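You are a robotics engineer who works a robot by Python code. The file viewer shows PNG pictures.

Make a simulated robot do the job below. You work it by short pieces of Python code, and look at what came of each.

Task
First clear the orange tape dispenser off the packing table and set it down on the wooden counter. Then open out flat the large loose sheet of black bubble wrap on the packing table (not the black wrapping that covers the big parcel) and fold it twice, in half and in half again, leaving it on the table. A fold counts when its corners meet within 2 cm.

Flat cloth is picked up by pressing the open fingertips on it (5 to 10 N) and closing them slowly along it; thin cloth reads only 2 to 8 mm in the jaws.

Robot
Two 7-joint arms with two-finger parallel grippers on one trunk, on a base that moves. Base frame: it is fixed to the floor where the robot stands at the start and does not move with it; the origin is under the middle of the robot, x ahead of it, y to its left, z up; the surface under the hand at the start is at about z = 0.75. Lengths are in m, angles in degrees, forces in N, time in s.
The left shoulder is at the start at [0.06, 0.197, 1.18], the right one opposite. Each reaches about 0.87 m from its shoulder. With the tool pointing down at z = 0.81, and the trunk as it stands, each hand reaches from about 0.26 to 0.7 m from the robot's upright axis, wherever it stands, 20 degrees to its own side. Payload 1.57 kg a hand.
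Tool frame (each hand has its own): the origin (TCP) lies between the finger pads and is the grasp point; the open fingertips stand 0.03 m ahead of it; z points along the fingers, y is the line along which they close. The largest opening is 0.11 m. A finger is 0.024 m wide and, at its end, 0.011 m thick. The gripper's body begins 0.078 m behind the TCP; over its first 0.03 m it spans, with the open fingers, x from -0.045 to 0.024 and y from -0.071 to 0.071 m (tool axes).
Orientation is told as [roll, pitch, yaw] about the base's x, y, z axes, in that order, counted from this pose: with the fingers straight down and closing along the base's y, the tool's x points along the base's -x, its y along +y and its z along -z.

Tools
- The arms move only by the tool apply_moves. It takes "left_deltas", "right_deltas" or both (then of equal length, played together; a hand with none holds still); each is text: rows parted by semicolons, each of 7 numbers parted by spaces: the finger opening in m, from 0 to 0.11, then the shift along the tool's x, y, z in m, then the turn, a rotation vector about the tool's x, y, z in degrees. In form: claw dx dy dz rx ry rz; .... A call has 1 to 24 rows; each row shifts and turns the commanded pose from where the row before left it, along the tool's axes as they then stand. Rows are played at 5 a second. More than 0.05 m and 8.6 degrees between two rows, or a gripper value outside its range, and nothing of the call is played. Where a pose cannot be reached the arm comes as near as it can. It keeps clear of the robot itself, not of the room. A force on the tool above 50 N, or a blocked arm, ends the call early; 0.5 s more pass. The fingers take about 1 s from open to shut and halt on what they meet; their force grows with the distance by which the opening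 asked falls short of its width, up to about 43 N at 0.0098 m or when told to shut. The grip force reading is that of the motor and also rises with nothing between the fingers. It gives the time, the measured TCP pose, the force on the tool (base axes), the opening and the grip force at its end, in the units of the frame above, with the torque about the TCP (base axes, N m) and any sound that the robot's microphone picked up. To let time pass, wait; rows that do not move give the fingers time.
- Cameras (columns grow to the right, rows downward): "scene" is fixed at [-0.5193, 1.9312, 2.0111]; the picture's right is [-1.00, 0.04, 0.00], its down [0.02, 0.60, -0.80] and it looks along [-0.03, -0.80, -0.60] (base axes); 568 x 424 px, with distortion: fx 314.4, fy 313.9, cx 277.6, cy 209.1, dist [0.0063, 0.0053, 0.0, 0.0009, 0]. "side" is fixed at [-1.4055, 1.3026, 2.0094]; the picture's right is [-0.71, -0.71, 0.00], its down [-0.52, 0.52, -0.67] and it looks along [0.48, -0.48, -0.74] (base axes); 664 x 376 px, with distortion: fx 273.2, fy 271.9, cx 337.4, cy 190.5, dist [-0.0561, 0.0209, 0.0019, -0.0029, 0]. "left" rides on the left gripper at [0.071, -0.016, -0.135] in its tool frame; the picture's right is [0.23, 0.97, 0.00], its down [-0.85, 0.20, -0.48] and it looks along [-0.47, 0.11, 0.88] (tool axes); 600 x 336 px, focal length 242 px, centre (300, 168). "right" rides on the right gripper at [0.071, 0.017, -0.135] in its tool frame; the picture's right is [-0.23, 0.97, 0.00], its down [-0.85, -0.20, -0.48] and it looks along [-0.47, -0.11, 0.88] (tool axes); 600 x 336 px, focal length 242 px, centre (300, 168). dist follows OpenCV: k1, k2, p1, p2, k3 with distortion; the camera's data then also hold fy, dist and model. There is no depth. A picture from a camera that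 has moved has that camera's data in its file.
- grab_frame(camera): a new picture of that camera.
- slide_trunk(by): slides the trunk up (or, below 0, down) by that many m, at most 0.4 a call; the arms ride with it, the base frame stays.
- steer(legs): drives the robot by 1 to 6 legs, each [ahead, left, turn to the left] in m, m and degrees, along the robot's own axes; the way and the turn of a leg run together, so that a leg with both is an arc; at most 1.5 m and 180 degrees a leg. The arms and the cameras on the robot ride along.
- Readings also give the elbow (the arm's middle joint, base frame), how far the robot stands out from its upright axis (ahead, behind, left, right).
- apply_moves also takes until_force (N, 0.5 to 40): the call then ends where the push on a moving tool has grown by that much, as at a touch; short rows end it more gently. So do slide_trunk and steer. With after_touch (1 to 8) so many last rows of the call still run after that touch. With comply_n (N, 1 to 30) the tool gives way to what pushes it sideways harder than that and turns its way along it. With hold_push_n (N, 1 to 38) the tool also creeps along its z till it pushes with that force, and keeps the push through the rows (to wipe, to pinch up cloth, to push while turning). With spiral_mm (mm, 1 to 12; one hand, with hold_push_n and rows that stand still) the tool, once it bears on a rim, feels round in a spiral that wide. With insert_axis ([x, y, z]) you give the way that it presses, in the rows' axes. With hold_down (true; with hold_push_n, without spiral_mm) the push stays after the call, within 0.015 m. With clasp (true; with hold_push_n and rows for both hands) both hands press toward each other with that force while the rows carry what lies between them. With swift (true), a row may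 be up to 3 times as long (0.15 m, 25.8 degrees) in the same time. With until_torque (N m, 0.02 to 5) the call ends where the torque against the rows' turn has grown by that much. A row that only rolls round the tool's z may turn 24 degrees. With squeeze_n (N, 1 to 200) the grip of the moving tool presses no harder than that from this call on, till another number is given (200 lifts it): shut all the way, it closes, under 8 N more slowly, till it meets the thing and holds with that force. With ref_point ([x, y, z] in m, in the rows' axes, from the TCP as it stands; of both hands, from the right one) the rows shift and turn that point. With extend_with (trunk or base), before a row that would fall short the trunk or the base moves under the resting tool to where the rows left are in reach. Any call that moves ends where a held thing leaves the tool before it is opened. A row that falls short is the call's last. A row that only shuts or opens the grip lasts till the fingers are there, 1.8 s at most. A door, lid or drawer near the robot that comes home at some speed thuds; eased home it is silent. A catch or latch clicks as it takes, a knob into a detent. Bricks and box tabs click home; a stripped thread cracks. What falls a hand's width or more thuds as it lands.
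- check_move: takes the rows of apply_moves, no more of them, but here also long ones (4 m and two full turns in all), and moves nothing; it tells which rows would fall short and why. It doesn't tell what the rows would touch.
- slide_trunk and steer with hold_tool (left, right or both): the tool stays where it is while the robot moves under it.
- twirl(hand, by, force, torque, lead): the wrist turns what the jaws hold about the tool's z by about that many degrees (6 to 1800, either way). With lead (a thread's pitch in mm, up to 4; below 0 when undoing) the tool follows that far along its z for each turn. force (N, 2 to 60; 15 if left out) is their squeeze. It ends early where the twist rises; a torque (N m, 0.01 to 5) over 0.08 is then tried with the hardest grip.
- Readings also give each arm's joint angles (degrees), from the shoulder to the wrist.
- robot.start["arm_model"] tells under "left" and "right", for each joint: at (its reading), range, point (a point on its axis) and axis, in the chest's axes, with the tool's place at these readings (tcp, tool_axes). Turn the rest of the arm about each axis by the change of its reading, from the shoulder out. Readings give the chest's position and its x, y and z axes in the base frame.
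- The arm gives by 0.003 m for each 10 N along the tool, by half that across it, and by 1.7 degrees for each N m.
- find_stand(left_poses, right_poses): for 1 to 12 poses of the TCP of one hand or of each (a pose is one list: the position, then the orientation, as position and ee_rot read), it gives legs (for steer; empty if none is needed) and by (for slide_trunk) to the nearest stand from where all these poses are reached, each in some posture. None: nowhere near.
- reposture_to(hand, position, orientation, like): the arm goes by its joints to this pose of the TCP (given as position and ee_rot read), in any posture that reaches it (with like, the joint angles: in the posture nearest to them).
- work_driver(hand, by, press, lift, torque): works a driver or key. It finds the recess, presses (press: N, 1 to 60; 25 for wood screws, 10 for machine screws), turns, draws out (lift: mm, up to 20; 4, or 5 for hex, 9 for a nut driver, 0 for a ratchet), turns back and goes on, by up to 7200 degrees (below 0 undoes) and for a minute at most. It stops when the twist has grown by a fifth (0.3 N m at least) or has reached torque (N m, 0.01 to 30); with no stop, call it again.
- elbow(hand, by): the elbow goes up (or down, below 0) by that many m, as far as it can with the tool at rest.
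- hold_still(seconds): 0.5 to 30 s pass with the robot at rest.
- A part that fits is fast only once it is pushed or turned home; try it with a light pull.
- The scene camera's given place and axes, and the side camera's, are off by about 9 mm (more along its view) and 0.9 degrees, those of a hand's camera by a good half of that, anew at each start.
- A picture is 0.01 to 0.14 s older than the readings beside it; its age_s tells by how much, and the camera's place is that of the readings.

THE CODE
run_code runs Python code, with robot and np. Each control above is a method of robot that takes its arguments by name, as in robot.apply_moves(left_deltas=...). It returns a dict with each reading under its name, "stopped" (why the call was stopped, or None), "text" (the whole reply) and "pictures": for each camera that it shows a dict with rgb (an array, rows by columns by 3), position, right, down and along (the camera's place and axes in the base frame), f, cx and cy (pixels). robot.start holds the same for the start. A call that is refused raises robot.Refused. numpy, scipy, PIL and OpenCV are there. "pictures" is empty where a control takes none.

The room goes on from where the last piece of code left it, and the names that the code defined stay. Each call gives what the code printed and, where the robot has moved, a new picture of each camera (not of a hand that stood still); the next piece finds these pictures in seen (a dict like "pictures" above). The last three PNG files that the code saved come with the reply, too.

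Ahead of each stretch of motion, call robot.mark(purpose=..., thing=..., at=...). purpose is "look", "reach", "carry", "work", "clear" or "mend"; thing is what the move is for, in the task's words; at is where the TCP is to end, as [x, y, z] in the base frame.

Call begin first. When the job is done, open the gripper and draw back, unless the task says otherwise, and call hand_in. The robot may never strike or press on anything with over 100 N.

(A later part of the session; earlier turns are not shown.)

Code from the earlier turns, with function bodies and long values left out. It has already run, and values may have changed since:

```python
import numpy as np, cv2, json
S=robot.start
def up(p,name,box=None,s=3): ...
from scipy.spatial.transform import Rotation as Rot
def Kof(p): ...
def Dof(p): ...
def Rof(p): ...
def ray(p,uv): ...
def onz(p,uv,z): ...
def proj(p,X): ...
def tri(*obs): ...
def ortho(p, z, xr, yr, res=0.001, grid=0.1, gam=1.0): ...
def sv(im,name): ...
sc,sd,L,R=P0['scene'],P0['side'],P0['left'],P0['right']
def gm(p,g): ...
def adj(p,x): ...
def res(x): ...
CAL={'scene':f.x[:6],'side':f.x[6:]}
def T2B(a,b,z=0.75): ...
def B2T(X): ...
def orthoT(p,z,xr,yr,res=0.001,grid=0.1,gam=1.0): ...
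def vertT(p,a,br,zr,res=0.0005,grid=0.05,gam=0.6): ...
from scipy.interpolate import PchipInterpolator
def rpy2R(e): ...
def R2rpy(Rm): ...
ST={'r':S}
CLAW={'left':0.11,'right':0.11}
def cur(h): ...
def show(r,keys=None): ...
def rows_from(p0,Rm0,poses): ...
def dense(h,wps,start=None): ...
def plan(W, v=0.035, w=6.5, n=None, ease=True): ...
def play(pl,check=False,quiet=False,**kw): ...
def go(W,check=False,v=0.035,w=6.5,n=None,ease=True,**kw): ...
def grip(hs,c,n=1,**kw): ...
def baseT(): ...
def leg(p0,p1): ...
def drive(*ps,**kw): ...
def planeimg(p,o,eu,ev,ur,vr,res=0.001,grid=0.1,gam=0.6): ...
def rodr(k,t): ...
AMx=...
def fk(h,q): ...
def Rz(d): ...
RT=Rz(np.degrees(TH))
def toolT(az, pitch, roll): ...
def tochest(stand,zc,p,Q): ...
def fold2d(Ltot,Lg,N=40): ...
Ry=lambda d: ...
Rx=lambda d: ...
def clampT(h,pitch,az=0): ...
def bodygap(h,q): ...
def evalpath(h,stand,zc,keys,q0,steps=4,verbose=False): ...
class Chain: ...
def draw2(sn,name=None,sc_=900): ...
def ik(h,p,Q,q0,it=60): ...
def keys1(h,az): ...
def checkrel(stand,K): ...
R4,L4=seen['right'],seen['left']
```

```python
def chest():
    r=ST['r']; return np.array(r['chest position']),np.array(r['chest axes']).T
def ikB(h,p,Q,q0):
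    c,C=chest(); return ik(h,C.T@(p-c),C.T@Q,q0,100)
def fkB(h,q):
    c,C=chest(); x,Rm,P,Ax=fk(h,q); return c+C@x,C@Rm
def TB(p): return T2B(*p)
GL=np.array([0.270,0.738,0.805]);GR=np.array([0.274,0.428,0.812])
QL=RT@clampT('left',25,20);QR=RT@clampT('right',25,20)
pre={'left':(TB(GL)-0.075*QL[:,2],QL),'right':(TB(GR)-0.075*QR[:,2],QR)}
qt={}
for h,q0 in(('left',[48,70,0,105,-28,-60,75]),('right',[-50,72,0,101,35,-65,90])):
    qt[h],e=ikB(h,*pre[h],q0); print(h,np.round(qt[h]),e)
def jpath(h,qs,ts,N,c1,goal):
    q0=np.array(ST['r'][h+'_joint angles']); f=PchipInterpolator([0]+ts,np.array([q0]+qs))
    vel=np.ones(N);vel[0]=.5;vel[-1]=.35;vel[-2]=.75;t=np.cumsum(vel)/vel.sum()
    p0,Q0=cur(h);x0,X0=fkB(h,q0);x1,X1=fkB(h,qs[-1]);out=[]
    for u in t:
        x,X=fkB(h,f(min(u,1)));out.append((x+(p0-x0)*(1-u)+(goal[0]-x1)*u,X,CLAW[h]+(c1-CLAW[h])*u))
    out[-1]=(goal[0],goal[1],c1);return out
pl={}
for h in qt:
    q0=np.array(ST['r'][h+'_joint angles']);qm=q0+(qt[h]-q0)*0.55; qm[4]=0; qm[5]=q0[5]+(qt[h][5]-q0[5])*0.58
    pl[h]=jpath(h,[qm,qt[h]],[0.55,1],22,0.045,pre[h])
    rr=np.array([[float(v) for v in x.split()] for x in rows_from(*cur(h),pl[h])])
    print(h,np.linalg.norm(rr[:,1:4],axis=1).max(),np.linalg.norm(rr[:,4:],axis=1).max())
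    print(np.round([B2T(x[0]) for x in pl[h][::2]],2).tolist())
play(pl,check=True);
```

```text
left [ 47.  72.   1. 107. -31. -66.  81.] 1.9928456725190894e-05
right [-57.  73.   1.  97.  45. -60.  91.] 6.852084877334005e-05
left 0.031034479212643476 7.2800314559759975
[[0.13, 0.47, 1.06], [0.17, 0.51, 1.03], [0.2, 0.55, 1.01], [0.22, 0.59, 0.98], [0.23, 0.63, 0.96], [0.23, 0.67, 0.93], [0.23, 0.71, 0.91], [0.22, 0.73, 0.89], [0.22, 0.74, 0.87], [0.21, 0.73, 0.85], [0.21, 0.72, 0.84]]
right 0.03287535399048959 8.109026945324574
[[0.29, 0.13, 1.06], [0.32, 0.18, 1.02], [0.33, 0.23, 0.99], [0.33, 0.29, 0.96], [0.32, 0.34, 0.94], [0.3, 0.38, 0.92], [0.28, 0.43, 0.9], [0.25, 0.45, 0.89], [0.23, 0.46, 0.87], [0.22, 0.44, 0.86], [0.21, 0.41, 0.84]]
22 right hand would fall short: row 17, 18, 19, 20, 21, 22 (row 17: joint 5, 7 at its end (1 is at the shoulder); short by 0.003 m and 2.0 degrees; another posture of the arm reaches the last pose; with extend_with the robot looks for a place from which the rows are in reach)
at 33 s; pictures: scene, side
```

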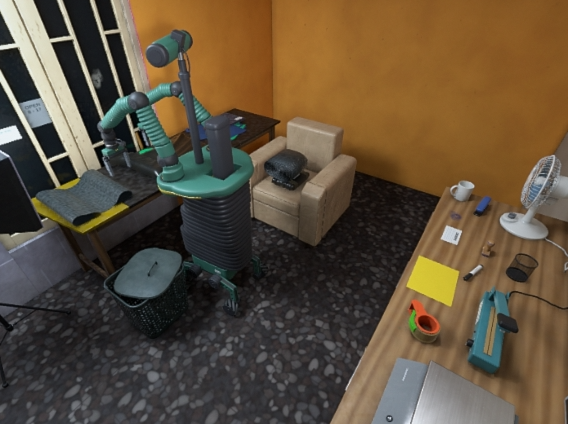

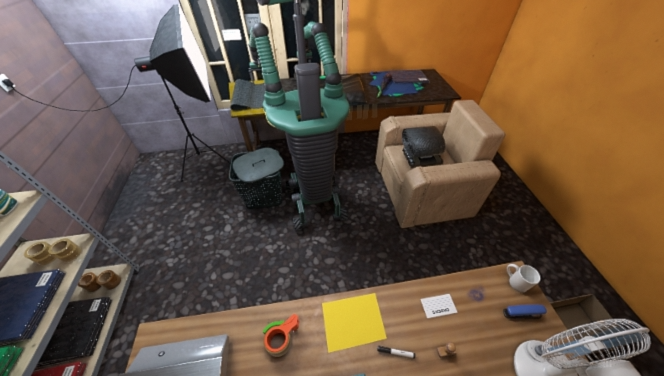

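```python
def probe(h,poses,roll):
    p,Q,c=poses[-1]
    rows=rows_from(*cur(h),list(poses)+[(p,Q@Rz(roll/2),c),(p,Q@Rz(roll),c)])
    return robot.check_move(**{h+'_deltas':'; '.join(rows)})['text'][:75]
def mk(h,j5,N=22):
    q0=np.array(ST['r'][h+'_joint angles']);qm=q0+(qt[h]-q0)*0.55; qm[4]=j5; qm[5]=q0[5]+(qt[h][5]-q0[5])*0.58
    return jpath(h,[qm,qt[h]],[0.55,1],N,0.045,pre[h])
for h in qt:
    for j5 in(-40,-25,-10,0,10,25,40):
        print(h,j5,probe(h,mk(h,j5),150))
    print(h,'straight',probe(h,plan({h:[(*pre[h],0.045)]},n=22)[h],150))
```

```text
left -40 every row is in reach
left -25 every row is in reach
left -10 every row is in reach
left 0 every row is in reach
left 10 every row is in reach
left 25 every row is in reach
left 40 every row is in reach
left straight left hand would fall short: row 24 (row 24: joint 5, 7 at its end (1 is at 
right -40 right hand would fall short: row 18, 19, 20, 21, 22, 23, 24 (row 18: joint 
right -25 right hand would fall short: row 17, 18, 19, 20, 21, 22, 23, 24 (row 17: jo
right -10 right hand would fall short: row 18, 19, 20, 21, 22, 23, 24 (row 18: joint 
right 0 right hand would fall short: row 17, 18, 19, 20, 21, 22, 23, 24 (row 17: jo
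right 10 right hand would fall short: row 17, 18, 19, 20, 21, 22, 23, 24 (row 17: jo
right 25 right hand would fall short: row 17, 18, 19, 20, 21, 22, 23, 24 (row 17: jo
right 40 right hand would fall short: row 17, 18, 19, 20, 21, 22, 23, 24 (row 17: jo
right straight every row is in reach
at 33 s; pictures: scene, side
```

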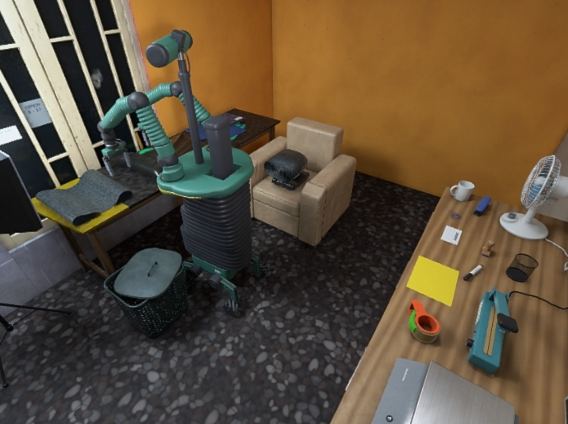

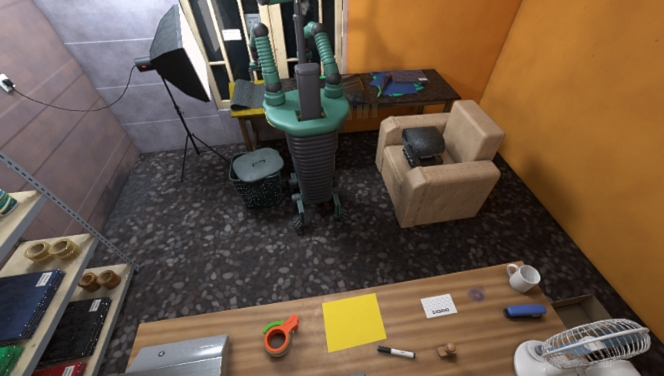

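```python
pl={'left':mk('left',-10),'right':plan({'right':[(*pre['right'],0.045)]},n=22)['right']}
play(pl,check=True)
robot.mark(purpose='reach',thing='large loose sheet of black bubble wrap',at=TB(GL).tolist())
r=play(pl)
```

```text
22 every row is in reach
t 39.4 stopped: None base [-0.1137, 0.275, -30.5] chest z 1.178
  left T [0.2059 0.712  0.8368] rpy [-66.4, -8.3, 71.9] F [0.2, 0.3, -0.1] open 0.045 gf 0.1 q [82.3, 83.5, 36.7, 108.2, -36.0, -45.1, 42.9]
  right T [0.2087 0.4009 0.8437] rpy [66.3, 8.1, -108.0] F [1.5, -0.4, 0.0] open 0.0453 gf 0.1 q [-22.9, 85.3, 40.2, 98.0, 23.0, -80.6, 59.6]
   left joints allow a turn about the tool's z of: [320.0, -190.0] | right joints allow a turn about the tool's z of: [120.0, -10.0]
at 39 s; pictures: scene, right, left, side
```

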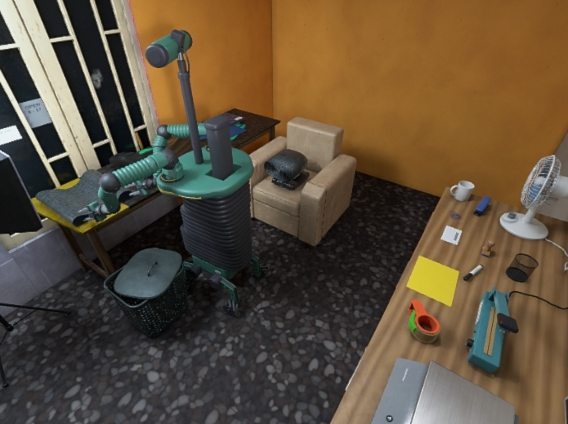

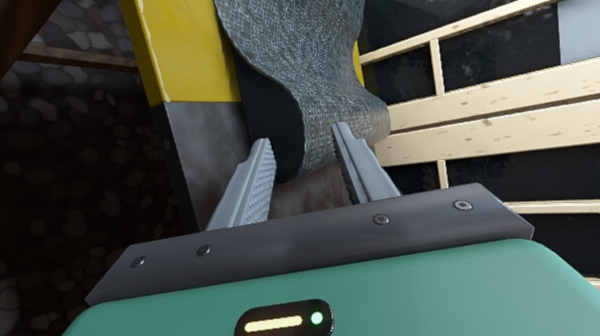

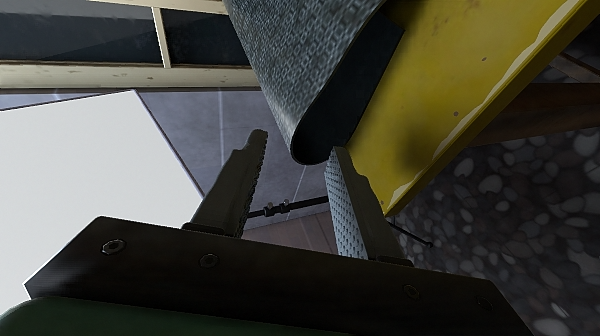

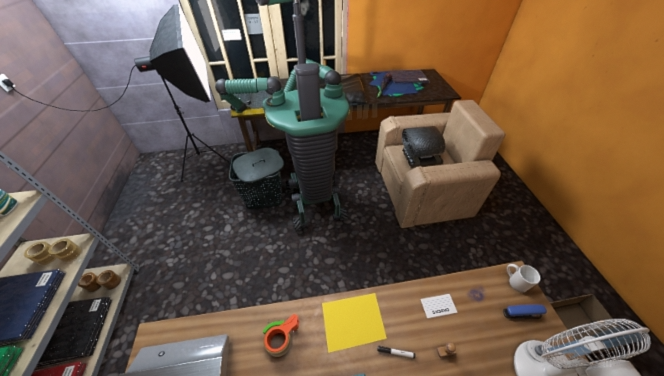

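```python
R5,L5=seen['right'],seen['left']
sv(np.vstack([vertT(L5,0.268,(0.55,0.85),(0.72,0.85),0.0003,0.02),vertT(R5,0.272,(0.32,0.62),(0.72,0.85),0.0003,0.02)]),'a.png')
sv(np.vstack([orthoT(L5,0.751,(0.17,0.35),(0.55,0.85),0.0003,0.02,0.5),orthoT(R5,0.751,(0.17,0.35),(0.32,0.62),0.0003,0.02,0.5)]),'b.png')
```

```text
at 39 s; pictures: a.png, b.png
```

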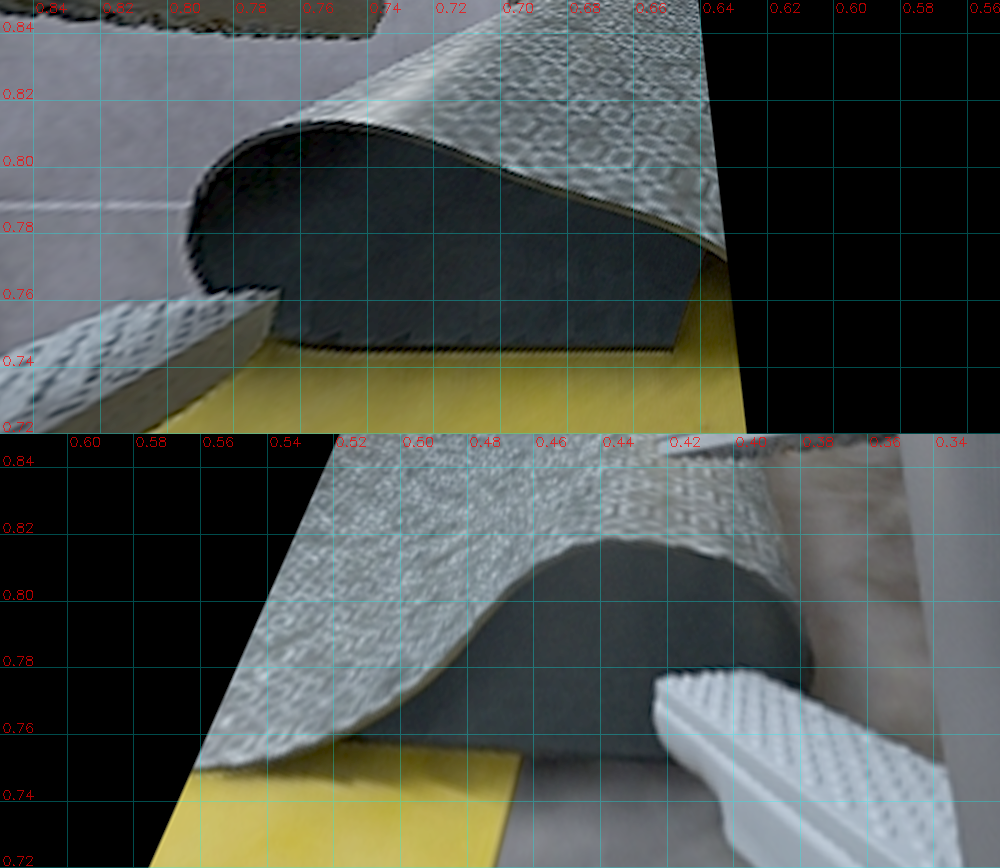

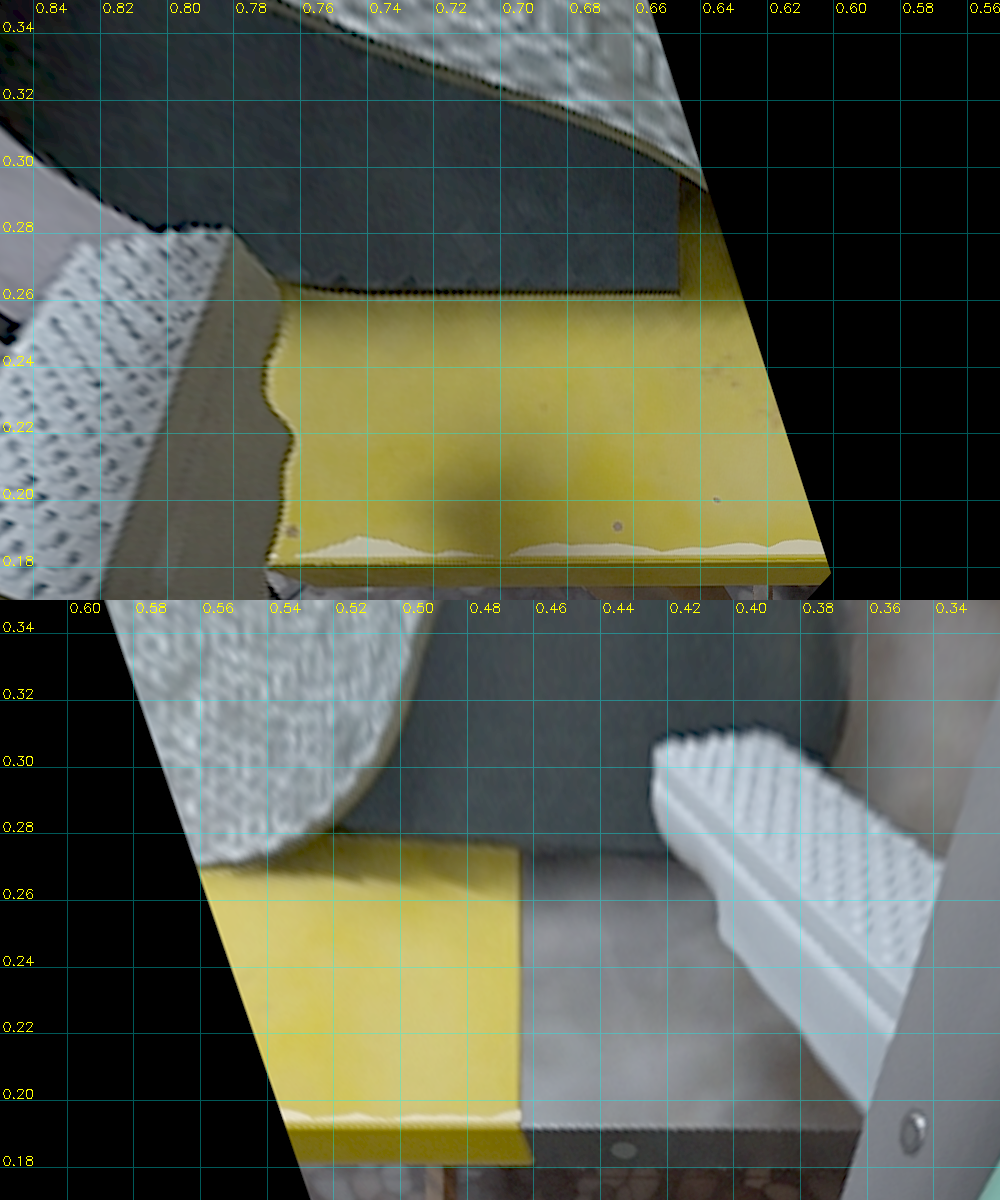

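```python
GL=np.array([0.266,0.742,0.815]);GR=np.array([0.273,0.432,0.819])
r=go({'left':[(TB(GL),QL,0.045)],'right':[(TB(GR),QR,0.045)]},v=0.022)
r=grip(['left','right'],0.0,squeeze_n=25)
```

```text
t 41.8 stopped: None base [-0.1137, 0.275, -30.5] chest z 1.178
  left T [0.2648 0.7424 0.8162] rpy [-66.4, -8.3, 71.9] F [-0.3, 0.1, -0.2] open 0.045 gf 0.0 q [74.5, 89.3, 39.1, 91.3, -35.8, -37.5, 46.7]
  right T [0.272  0.4321 0.8183] rpy [66.6, 8.5, -108.3] F [0.0, -0.9, 0.0] open 0.0453 gf 0.0 q [-24.7, 90.7, 38.9, 79.0, 22.0, -67.8, 56.0]
   left joints allow a turn about the tool's z of: [320.0, -200.0] | right joints allow a turn about the tool's z of: [120.0, 0.0]
t 43.8 stopped: None base [-0.1137, 0.275, -30.5] chest z 1.178
  left T [0.2639 0.7427 0.8161] rpy [-66.3, -8.1, 71.8] F [0.0, 1.0, 0.3] open 0.0033 gf 43.5 q [74.6, 89.4, 39.1, 91.3, -36.0, -37.3, 46.9]
  right T [0.2722 0.4325 0.8184] rpy [66.5, 8.4, -108.3] F [-0.1, -0.1, -0.1] open 0.0036 gf 42.9 q [-24.8, 90.7, 38.9, 78.9, 22.2, -67.7, 55.7]
   left_mean force: [0.23, -0.01, -0.05] | right_mean force: [0.14, -0.1, -0.1] | left joints allow a turn about the tool's z of: [320.0, -200.0] | right joints allow a turn about the tool's z of: [120.0, 0.0]
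at 44 s; pictures: scene, right, left, side
```

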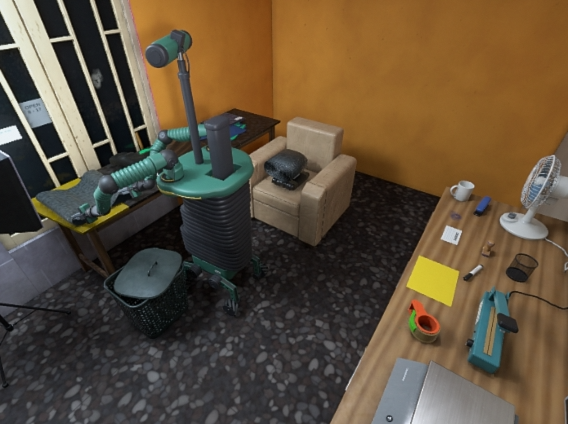

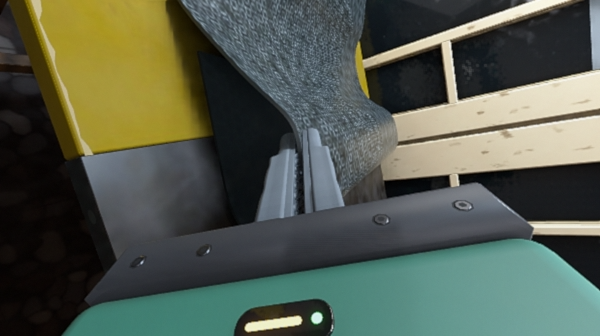

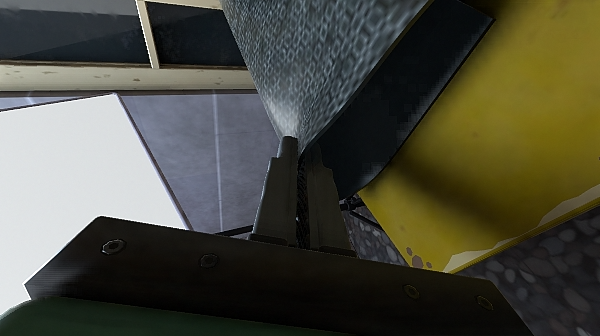

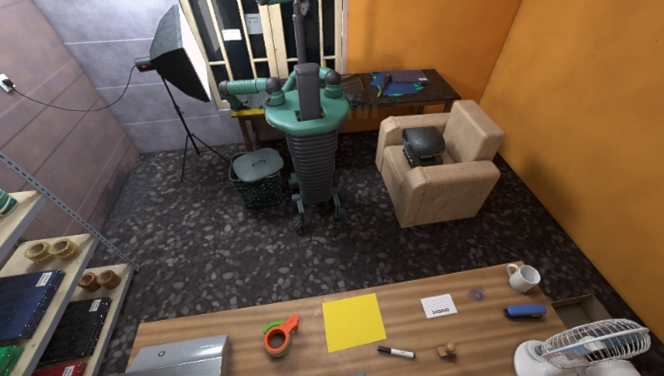

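```python
R6,L6=seen['right'],seen['left']
print(B2T(onz(R6,(198,53),0.754)),B2T(onz(L6,(495,19),0.754)))
def K2(aL,bL,aR,bR,z,p,cl=0.0,az=20,zR=None):
    return {'left':(T2B(aL,bL,z),RT@clampT('left',p,az),cl),'right':(T2B(aR,bR,z if zR is None else zR),RT@clampT('right',p,az),cl)}
def seq(*ks): return {h:[k[h] for k in ks] for h in ks[0]}
W=seq(K2(0.285,0.725,0.29,0.405,0.92,22),K2(0.35,0.69,0.355,0.365,1.02,20),K2(0.46,0.67,0.465,0.34,1.13,18))
go(W,check=True,v=0.028);
```

```text
[0.27554525 0.52785577 0.754     ] [0.252865   0.64533399 0.754     ]
17 every row is in reach
at 44 s; pictures: scene, side
```

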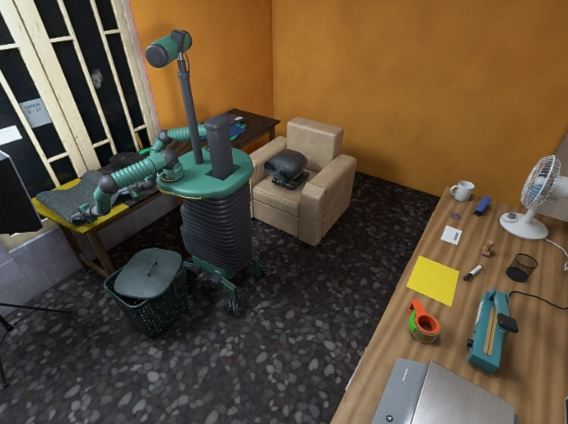

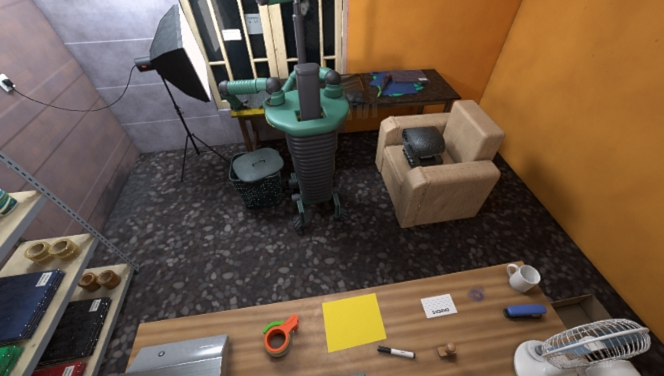

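```python
robot.mark(purpose='work',thing='large loose sheet of black bubble wrap',at=T2B(0.46,0.67,1.13).tolist())
r=go(W,v=0.028)
```

```text
t 47.8 stopped: None base [-0.1137, 0.275, -30.5] chest z 1.1795
  left T [0.4619 0.6685 1.129 ] rpy [-73.1, -6.2, 72.7] F [-0.6, -0.3, 0.3] open 0.0039 gf 26.6 q [47.2, 54.0, 42.5, 83.3, 15.0, -23.4, 36.9]
  right T [0.4666 0.3411 1.1291] rpy [72.9, 6.1, -107.0] F [0.2, -0.5, 0.0] open 0.0036 gf 26.4 q [-2.3, 54.2, 42.5, 82.6, 36.9, -37.7, 36.0]
   left joints allow a turn about the tool's z of: [360.0, -250.0] | right joints allow a turn about the tool's z of: [210.0, -110.0]
at 48 s; pictures: scene, right, left, side
```

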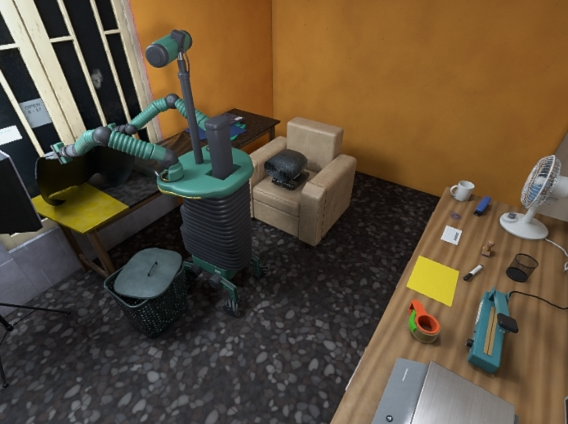

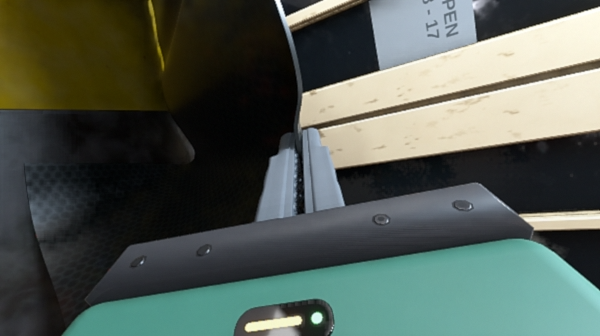

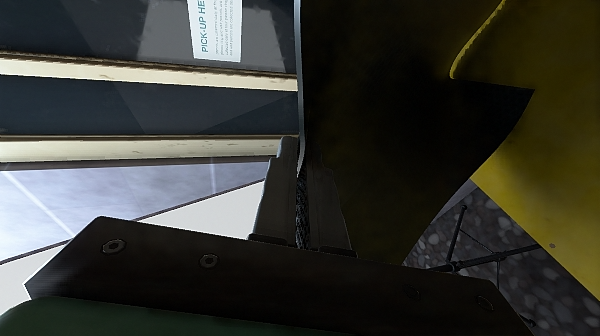

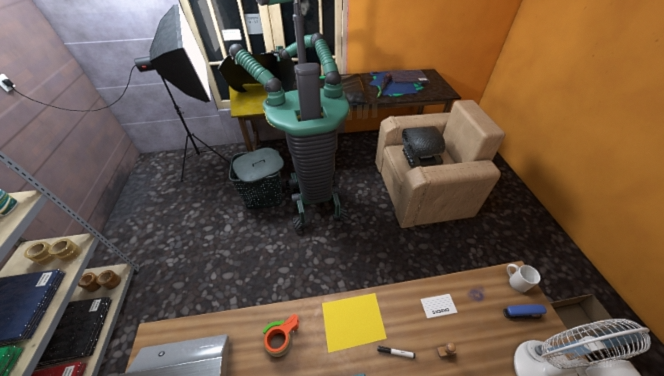

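```python
def look(g=0.45):
    global s_,d_
    s_=adj(seen['scene'],CAL['scene']); d_=adj(seen['side'],CAL['side'])
    a=cv2.resize(gm(s_,g)[110:250,10:190],None,fx=5,fy=5,interpolation=cv2.INTER_CUBIC)
    b=cv2.resize(gm(d_,g)[25:125,200:300],None,fx=7,fy=7,interpolation=cv2.INTER_CUBIC)
    sv(np.hstack([a,b]),'a.png')
def hands(g=0.45,s=2):
    ims=[cv2.resize(gm(seen[h],g),None,fx=s,fy=s,interpolation=cv2.INTER_CUBIC) for h in('left','right') if h in seen]
    sv(np.vstack(ims),'b.png')
look();hands(0.4)
R7,L7=seen['right'],seen['left']; s7,d7=s_,d_
```

```text
at 48 s; pictures: a.png, b.png
```

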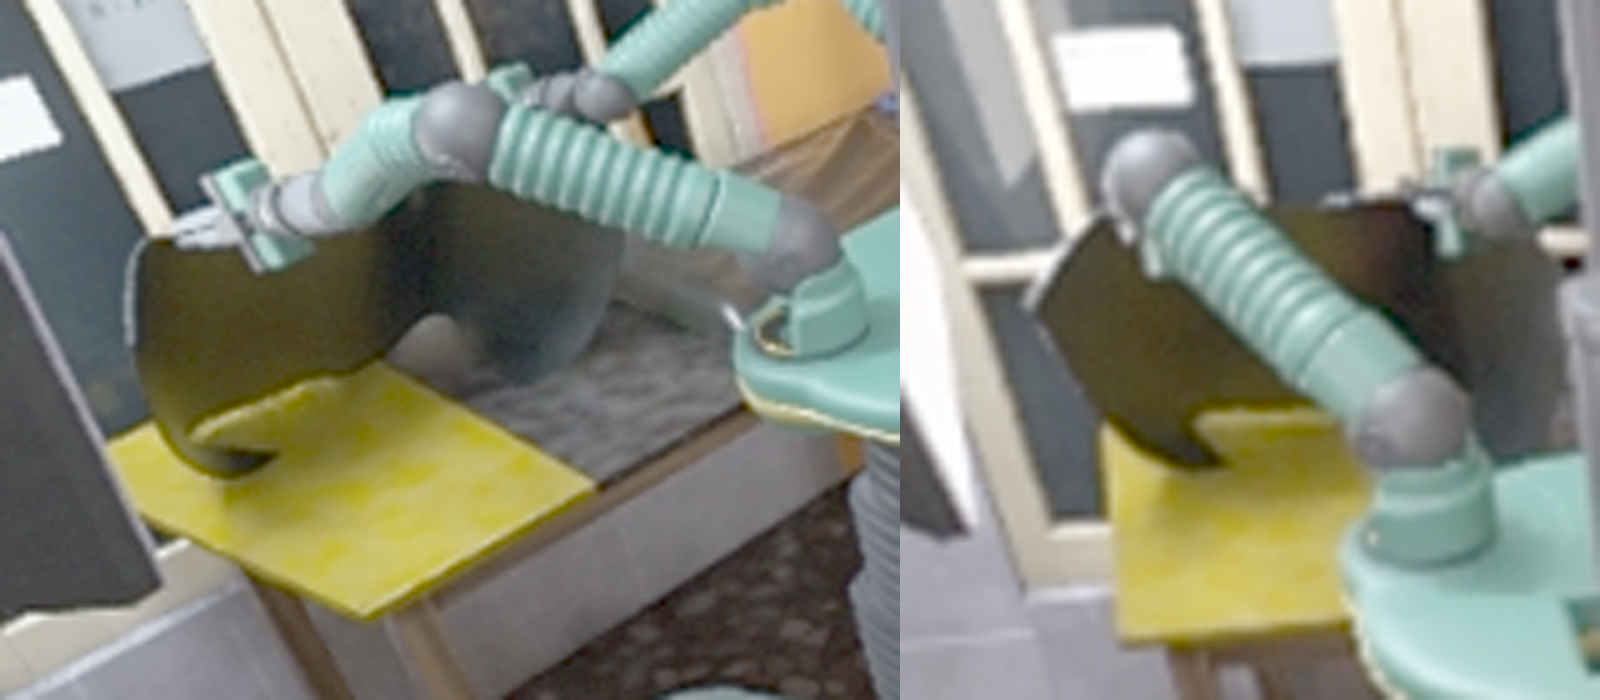

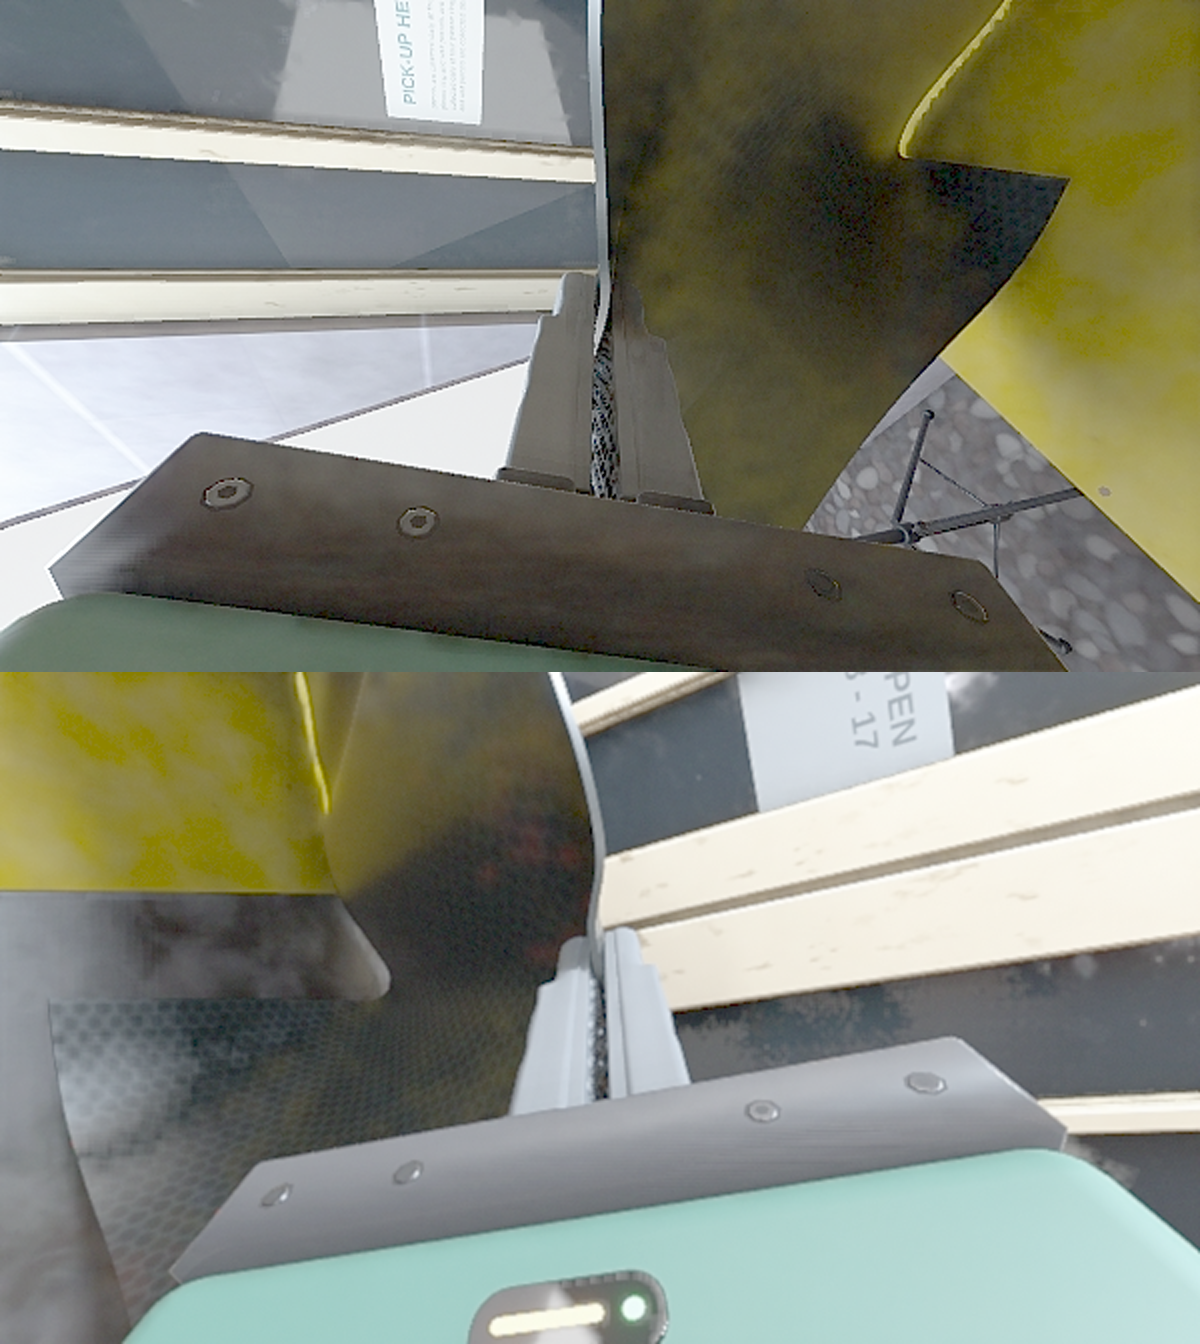

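```python
print('far left',B2T(tri((L7,(535,90)),(s7,(10+280/5,110+455/5)),(d7,(200+328/7,25+465/7)))[0]))
print('far right',B2T(onz(R7,(25,164),0.755)),B2T(onz(s7,(10+520/5,110+385/5),0.755)))
print('front left',B2T(tri((s7,(10+130/5,110+340/5)),(d7,(200+128/7,25+305/7)))[0]))
print('bottom edge',B2T(onz(L7,(452,76),0.755)),B2T(onz(R7,(164,70),0.755)))
for a,z,p in((0.53,1.25,18),(0.56,1.25,18),(0.58,1.25,10),(0.53,1.27,35),(0.50,1.28,50)):
    print(a,z,p,end=' ');go(seq(K2(a,0.66,a+0.005,0.33,z,p)),check=True)
```

```text
far left [0.58210001 0.66591827 0.75882114]
far right [0.47235157 0.39935189 0.755     ] [0.47917038 0.38385549 0.755     ]
front left [0.37138742 0.80120382 1.08257275]
bottom edge [0.71339034 0.71887209 0.755     ] [0.72127698 0.55474647 0.755     ]
0.53 1.25 18 6 every row is in reach
0.56 1.25 18 7 every row is in reach
0.58 1.25 10 7 every row is in reach
0.53 1.27 35 7 left hand would fall short: row 6, 7 (row 6: the arm is stretched; short by 0.005 m and 1.0 degrees; the last pose is in reach with the trunk moved by 0.05 m; with extend_with the robot looks for a place from which the rows are in reach)
right hand would fall short: row 7 (row 7: the arm is stretched; short by 0.009 m and 1.0 degrees; the last pose is in reach with the trunk moved by 0.05 m; with extend_with the robot looks for a place from which the rows are in reach)
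0.5 1.28 50 7 left hand would fall short: row 5, 6, 7 (row 5: the arm is stretched; short by 0.004 m and 1.0 degrees; the last pose is in reach with the trunk moved by 0.15 m; with extend_with the robot looks for a place from which the rows are in reach)
right hand would fall short: row 6, 7 (row 6: the arm is stretched; short by 0.021 m and 4.0 degrees; the last pose is in reach with the trunk moved by 0.15 m; with extend_with the robot looks for a place from which the rows are in reach)
at 48 s; pictures: scene, side
```

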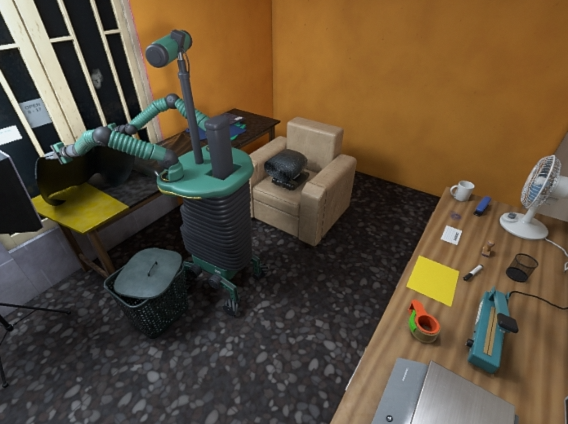

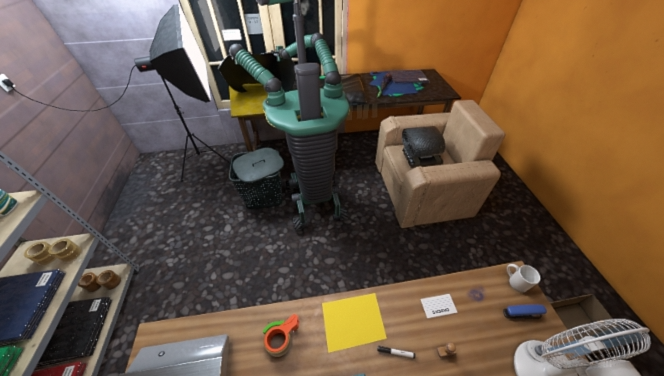

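```python
robot.mark(purpose='work',thing='large loose sheet of black bubble wrap',at=T2B(0.56,0.665,1.26).tolist())
r=go(seq(K2(0.56,0.665,0.565,0.333,1.26,15)),v=0.03)
```

```text
t 51.0 stopped: None base [-0.1137, 0.275, -30.5] chest z 1.179
  left T [0.5624 0.6643 1.2605] rpy [-75.9, -5.4, 73.0] F [-0.2, 0.7, -1.2] open 0.0039 gf 27.2 q [9.4, 60.0, -21.9, 35.2, 51.4, 12.8, 51.0]
  right T [0.5647 0.332  1.2607] rpy [75.9, 4.9, -107.1] F [0.5, 0.5, 0.3] open 0.0036 gf 26.9 q [-9.9, 59.4, 38.5, 41.4, 86.3, -21.9, -20.6]
   left joints allow a turn about the tool's z of: [280.0, -130.0] | right joints allow a turn about the tool's z of: [190.0, -150.0]
at 51 s; pictures: scene, right, left, side
```

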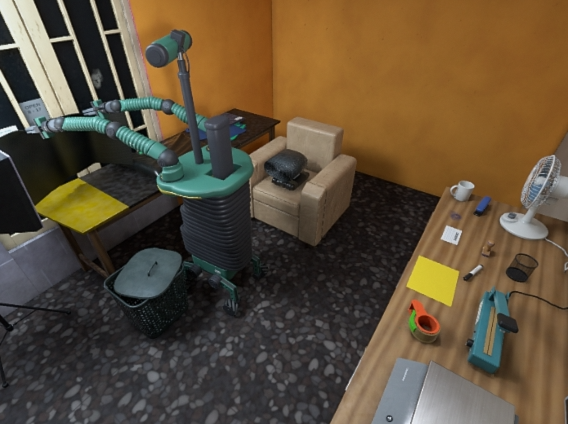

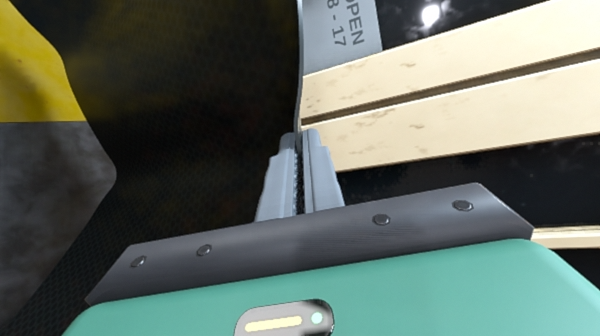

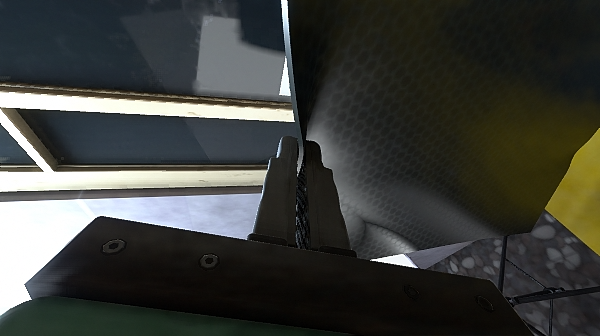

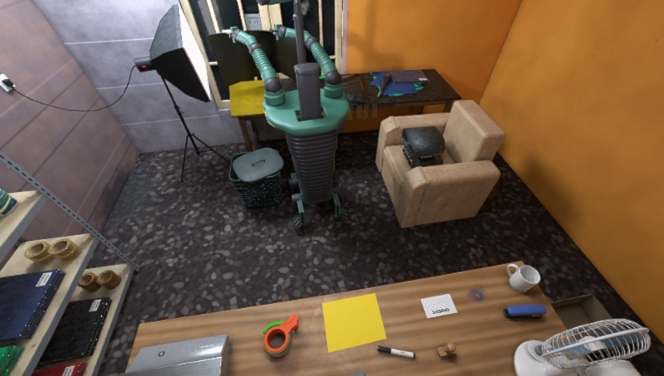

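```python
look();hands(0.4,1.6)
R8,L8=seen['right'],seen['left']; s8,d8=s_,d_
```

```text
at 51 s; pictures: a.png, b.png
```

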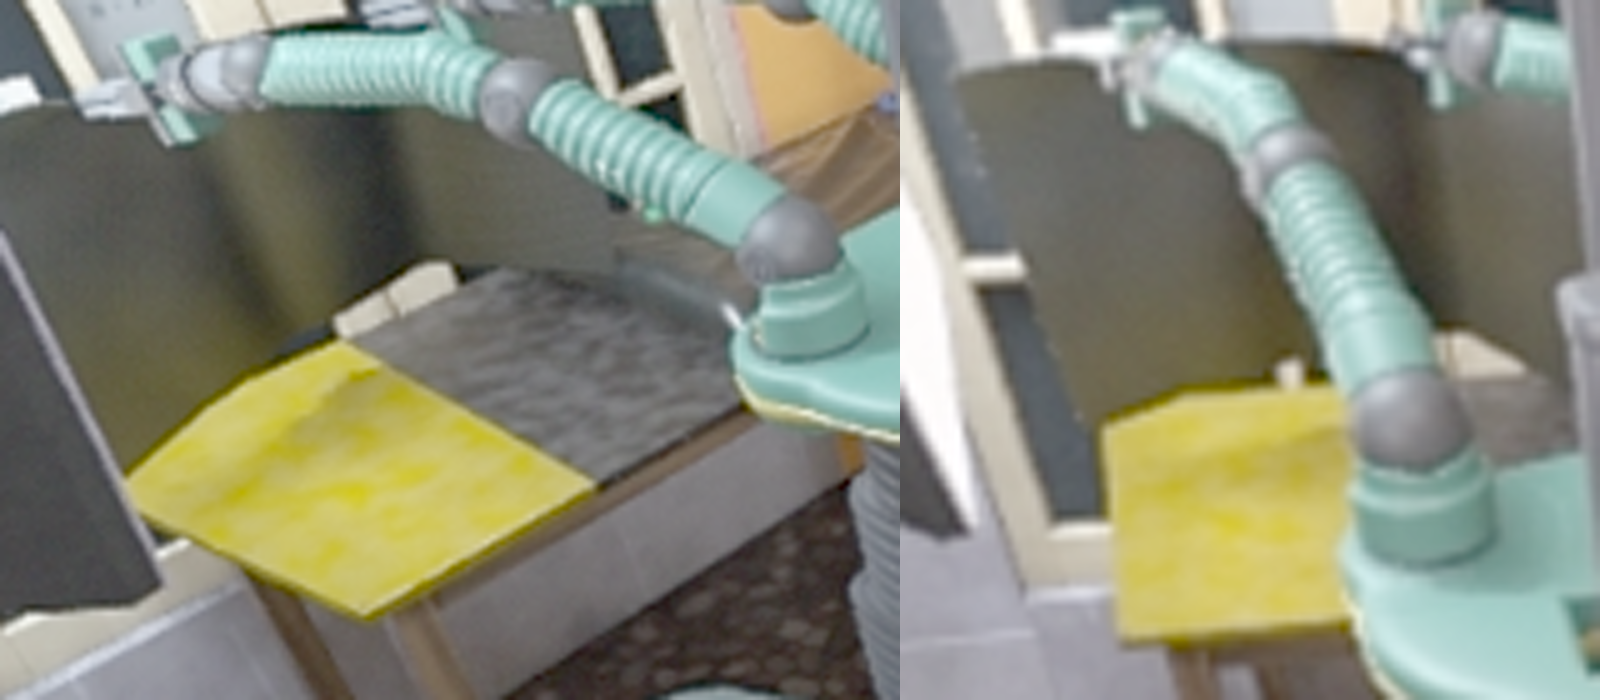

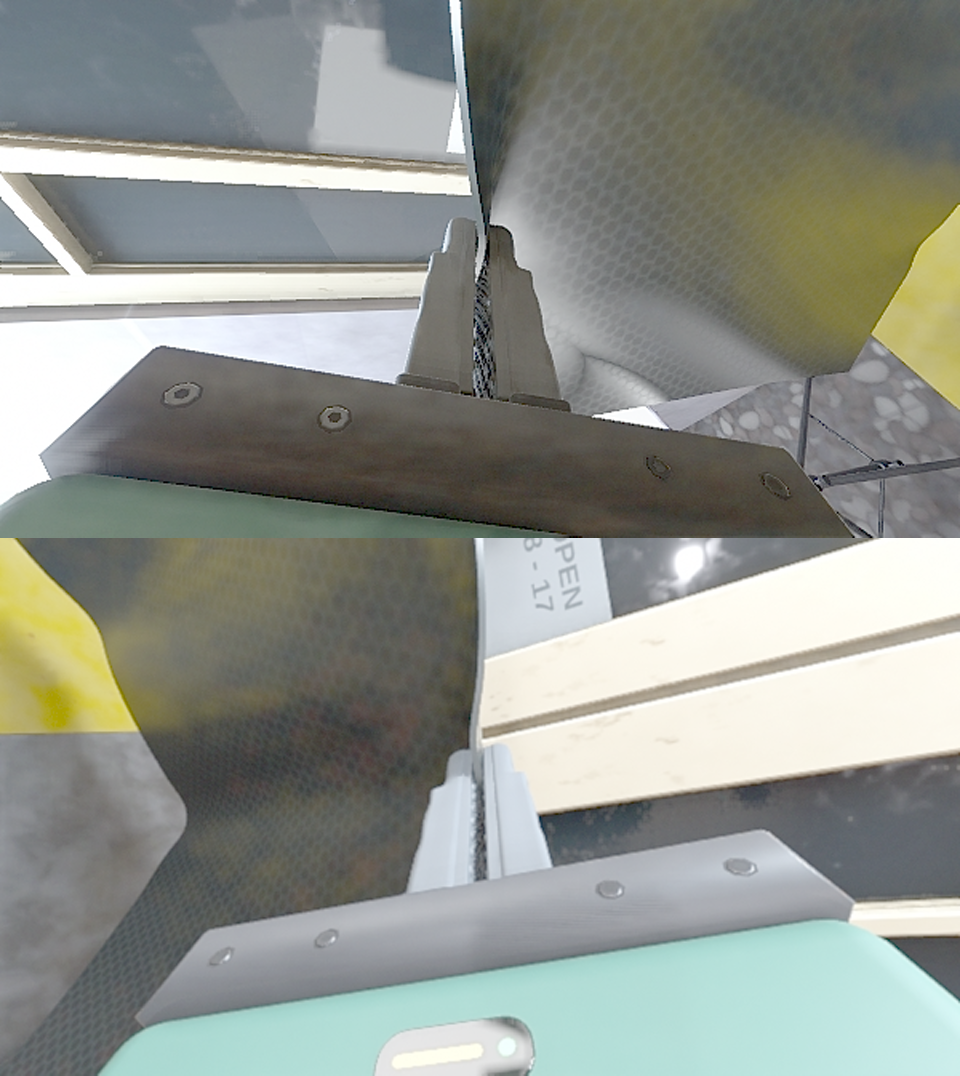

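```python
def grab(c,n=1):
    ps=[]
    for _ in range(n):
        g=robot.grab_frame(camera=c); ps.append(g['pictures'][c])
    p=dict(ps[-1]); p['rgb']=np.mean([q['rgb'] for q in ps],0).astype(np.uint8)
    return adj(p,CAL[c]) if c in CAL else p
s8=grab('scene',3);d8=grab('side',3);L8=grab('left');R8=grab('right')
up(gm(s8,0.45),'a.png',(0,90,170,230),8)
up(gm(d8,0.45),'b.png',(195,15,325,110),10)
print('bottom left',B2T(tri((L8,(850/1.6,370/1.6)),(d8,(200+192/7,25+432/7)))[0]))
```

```text
bottom left [0.56174501 0.82465499 0.83266561]
at 54 s; pictures: a.png, b.png
```

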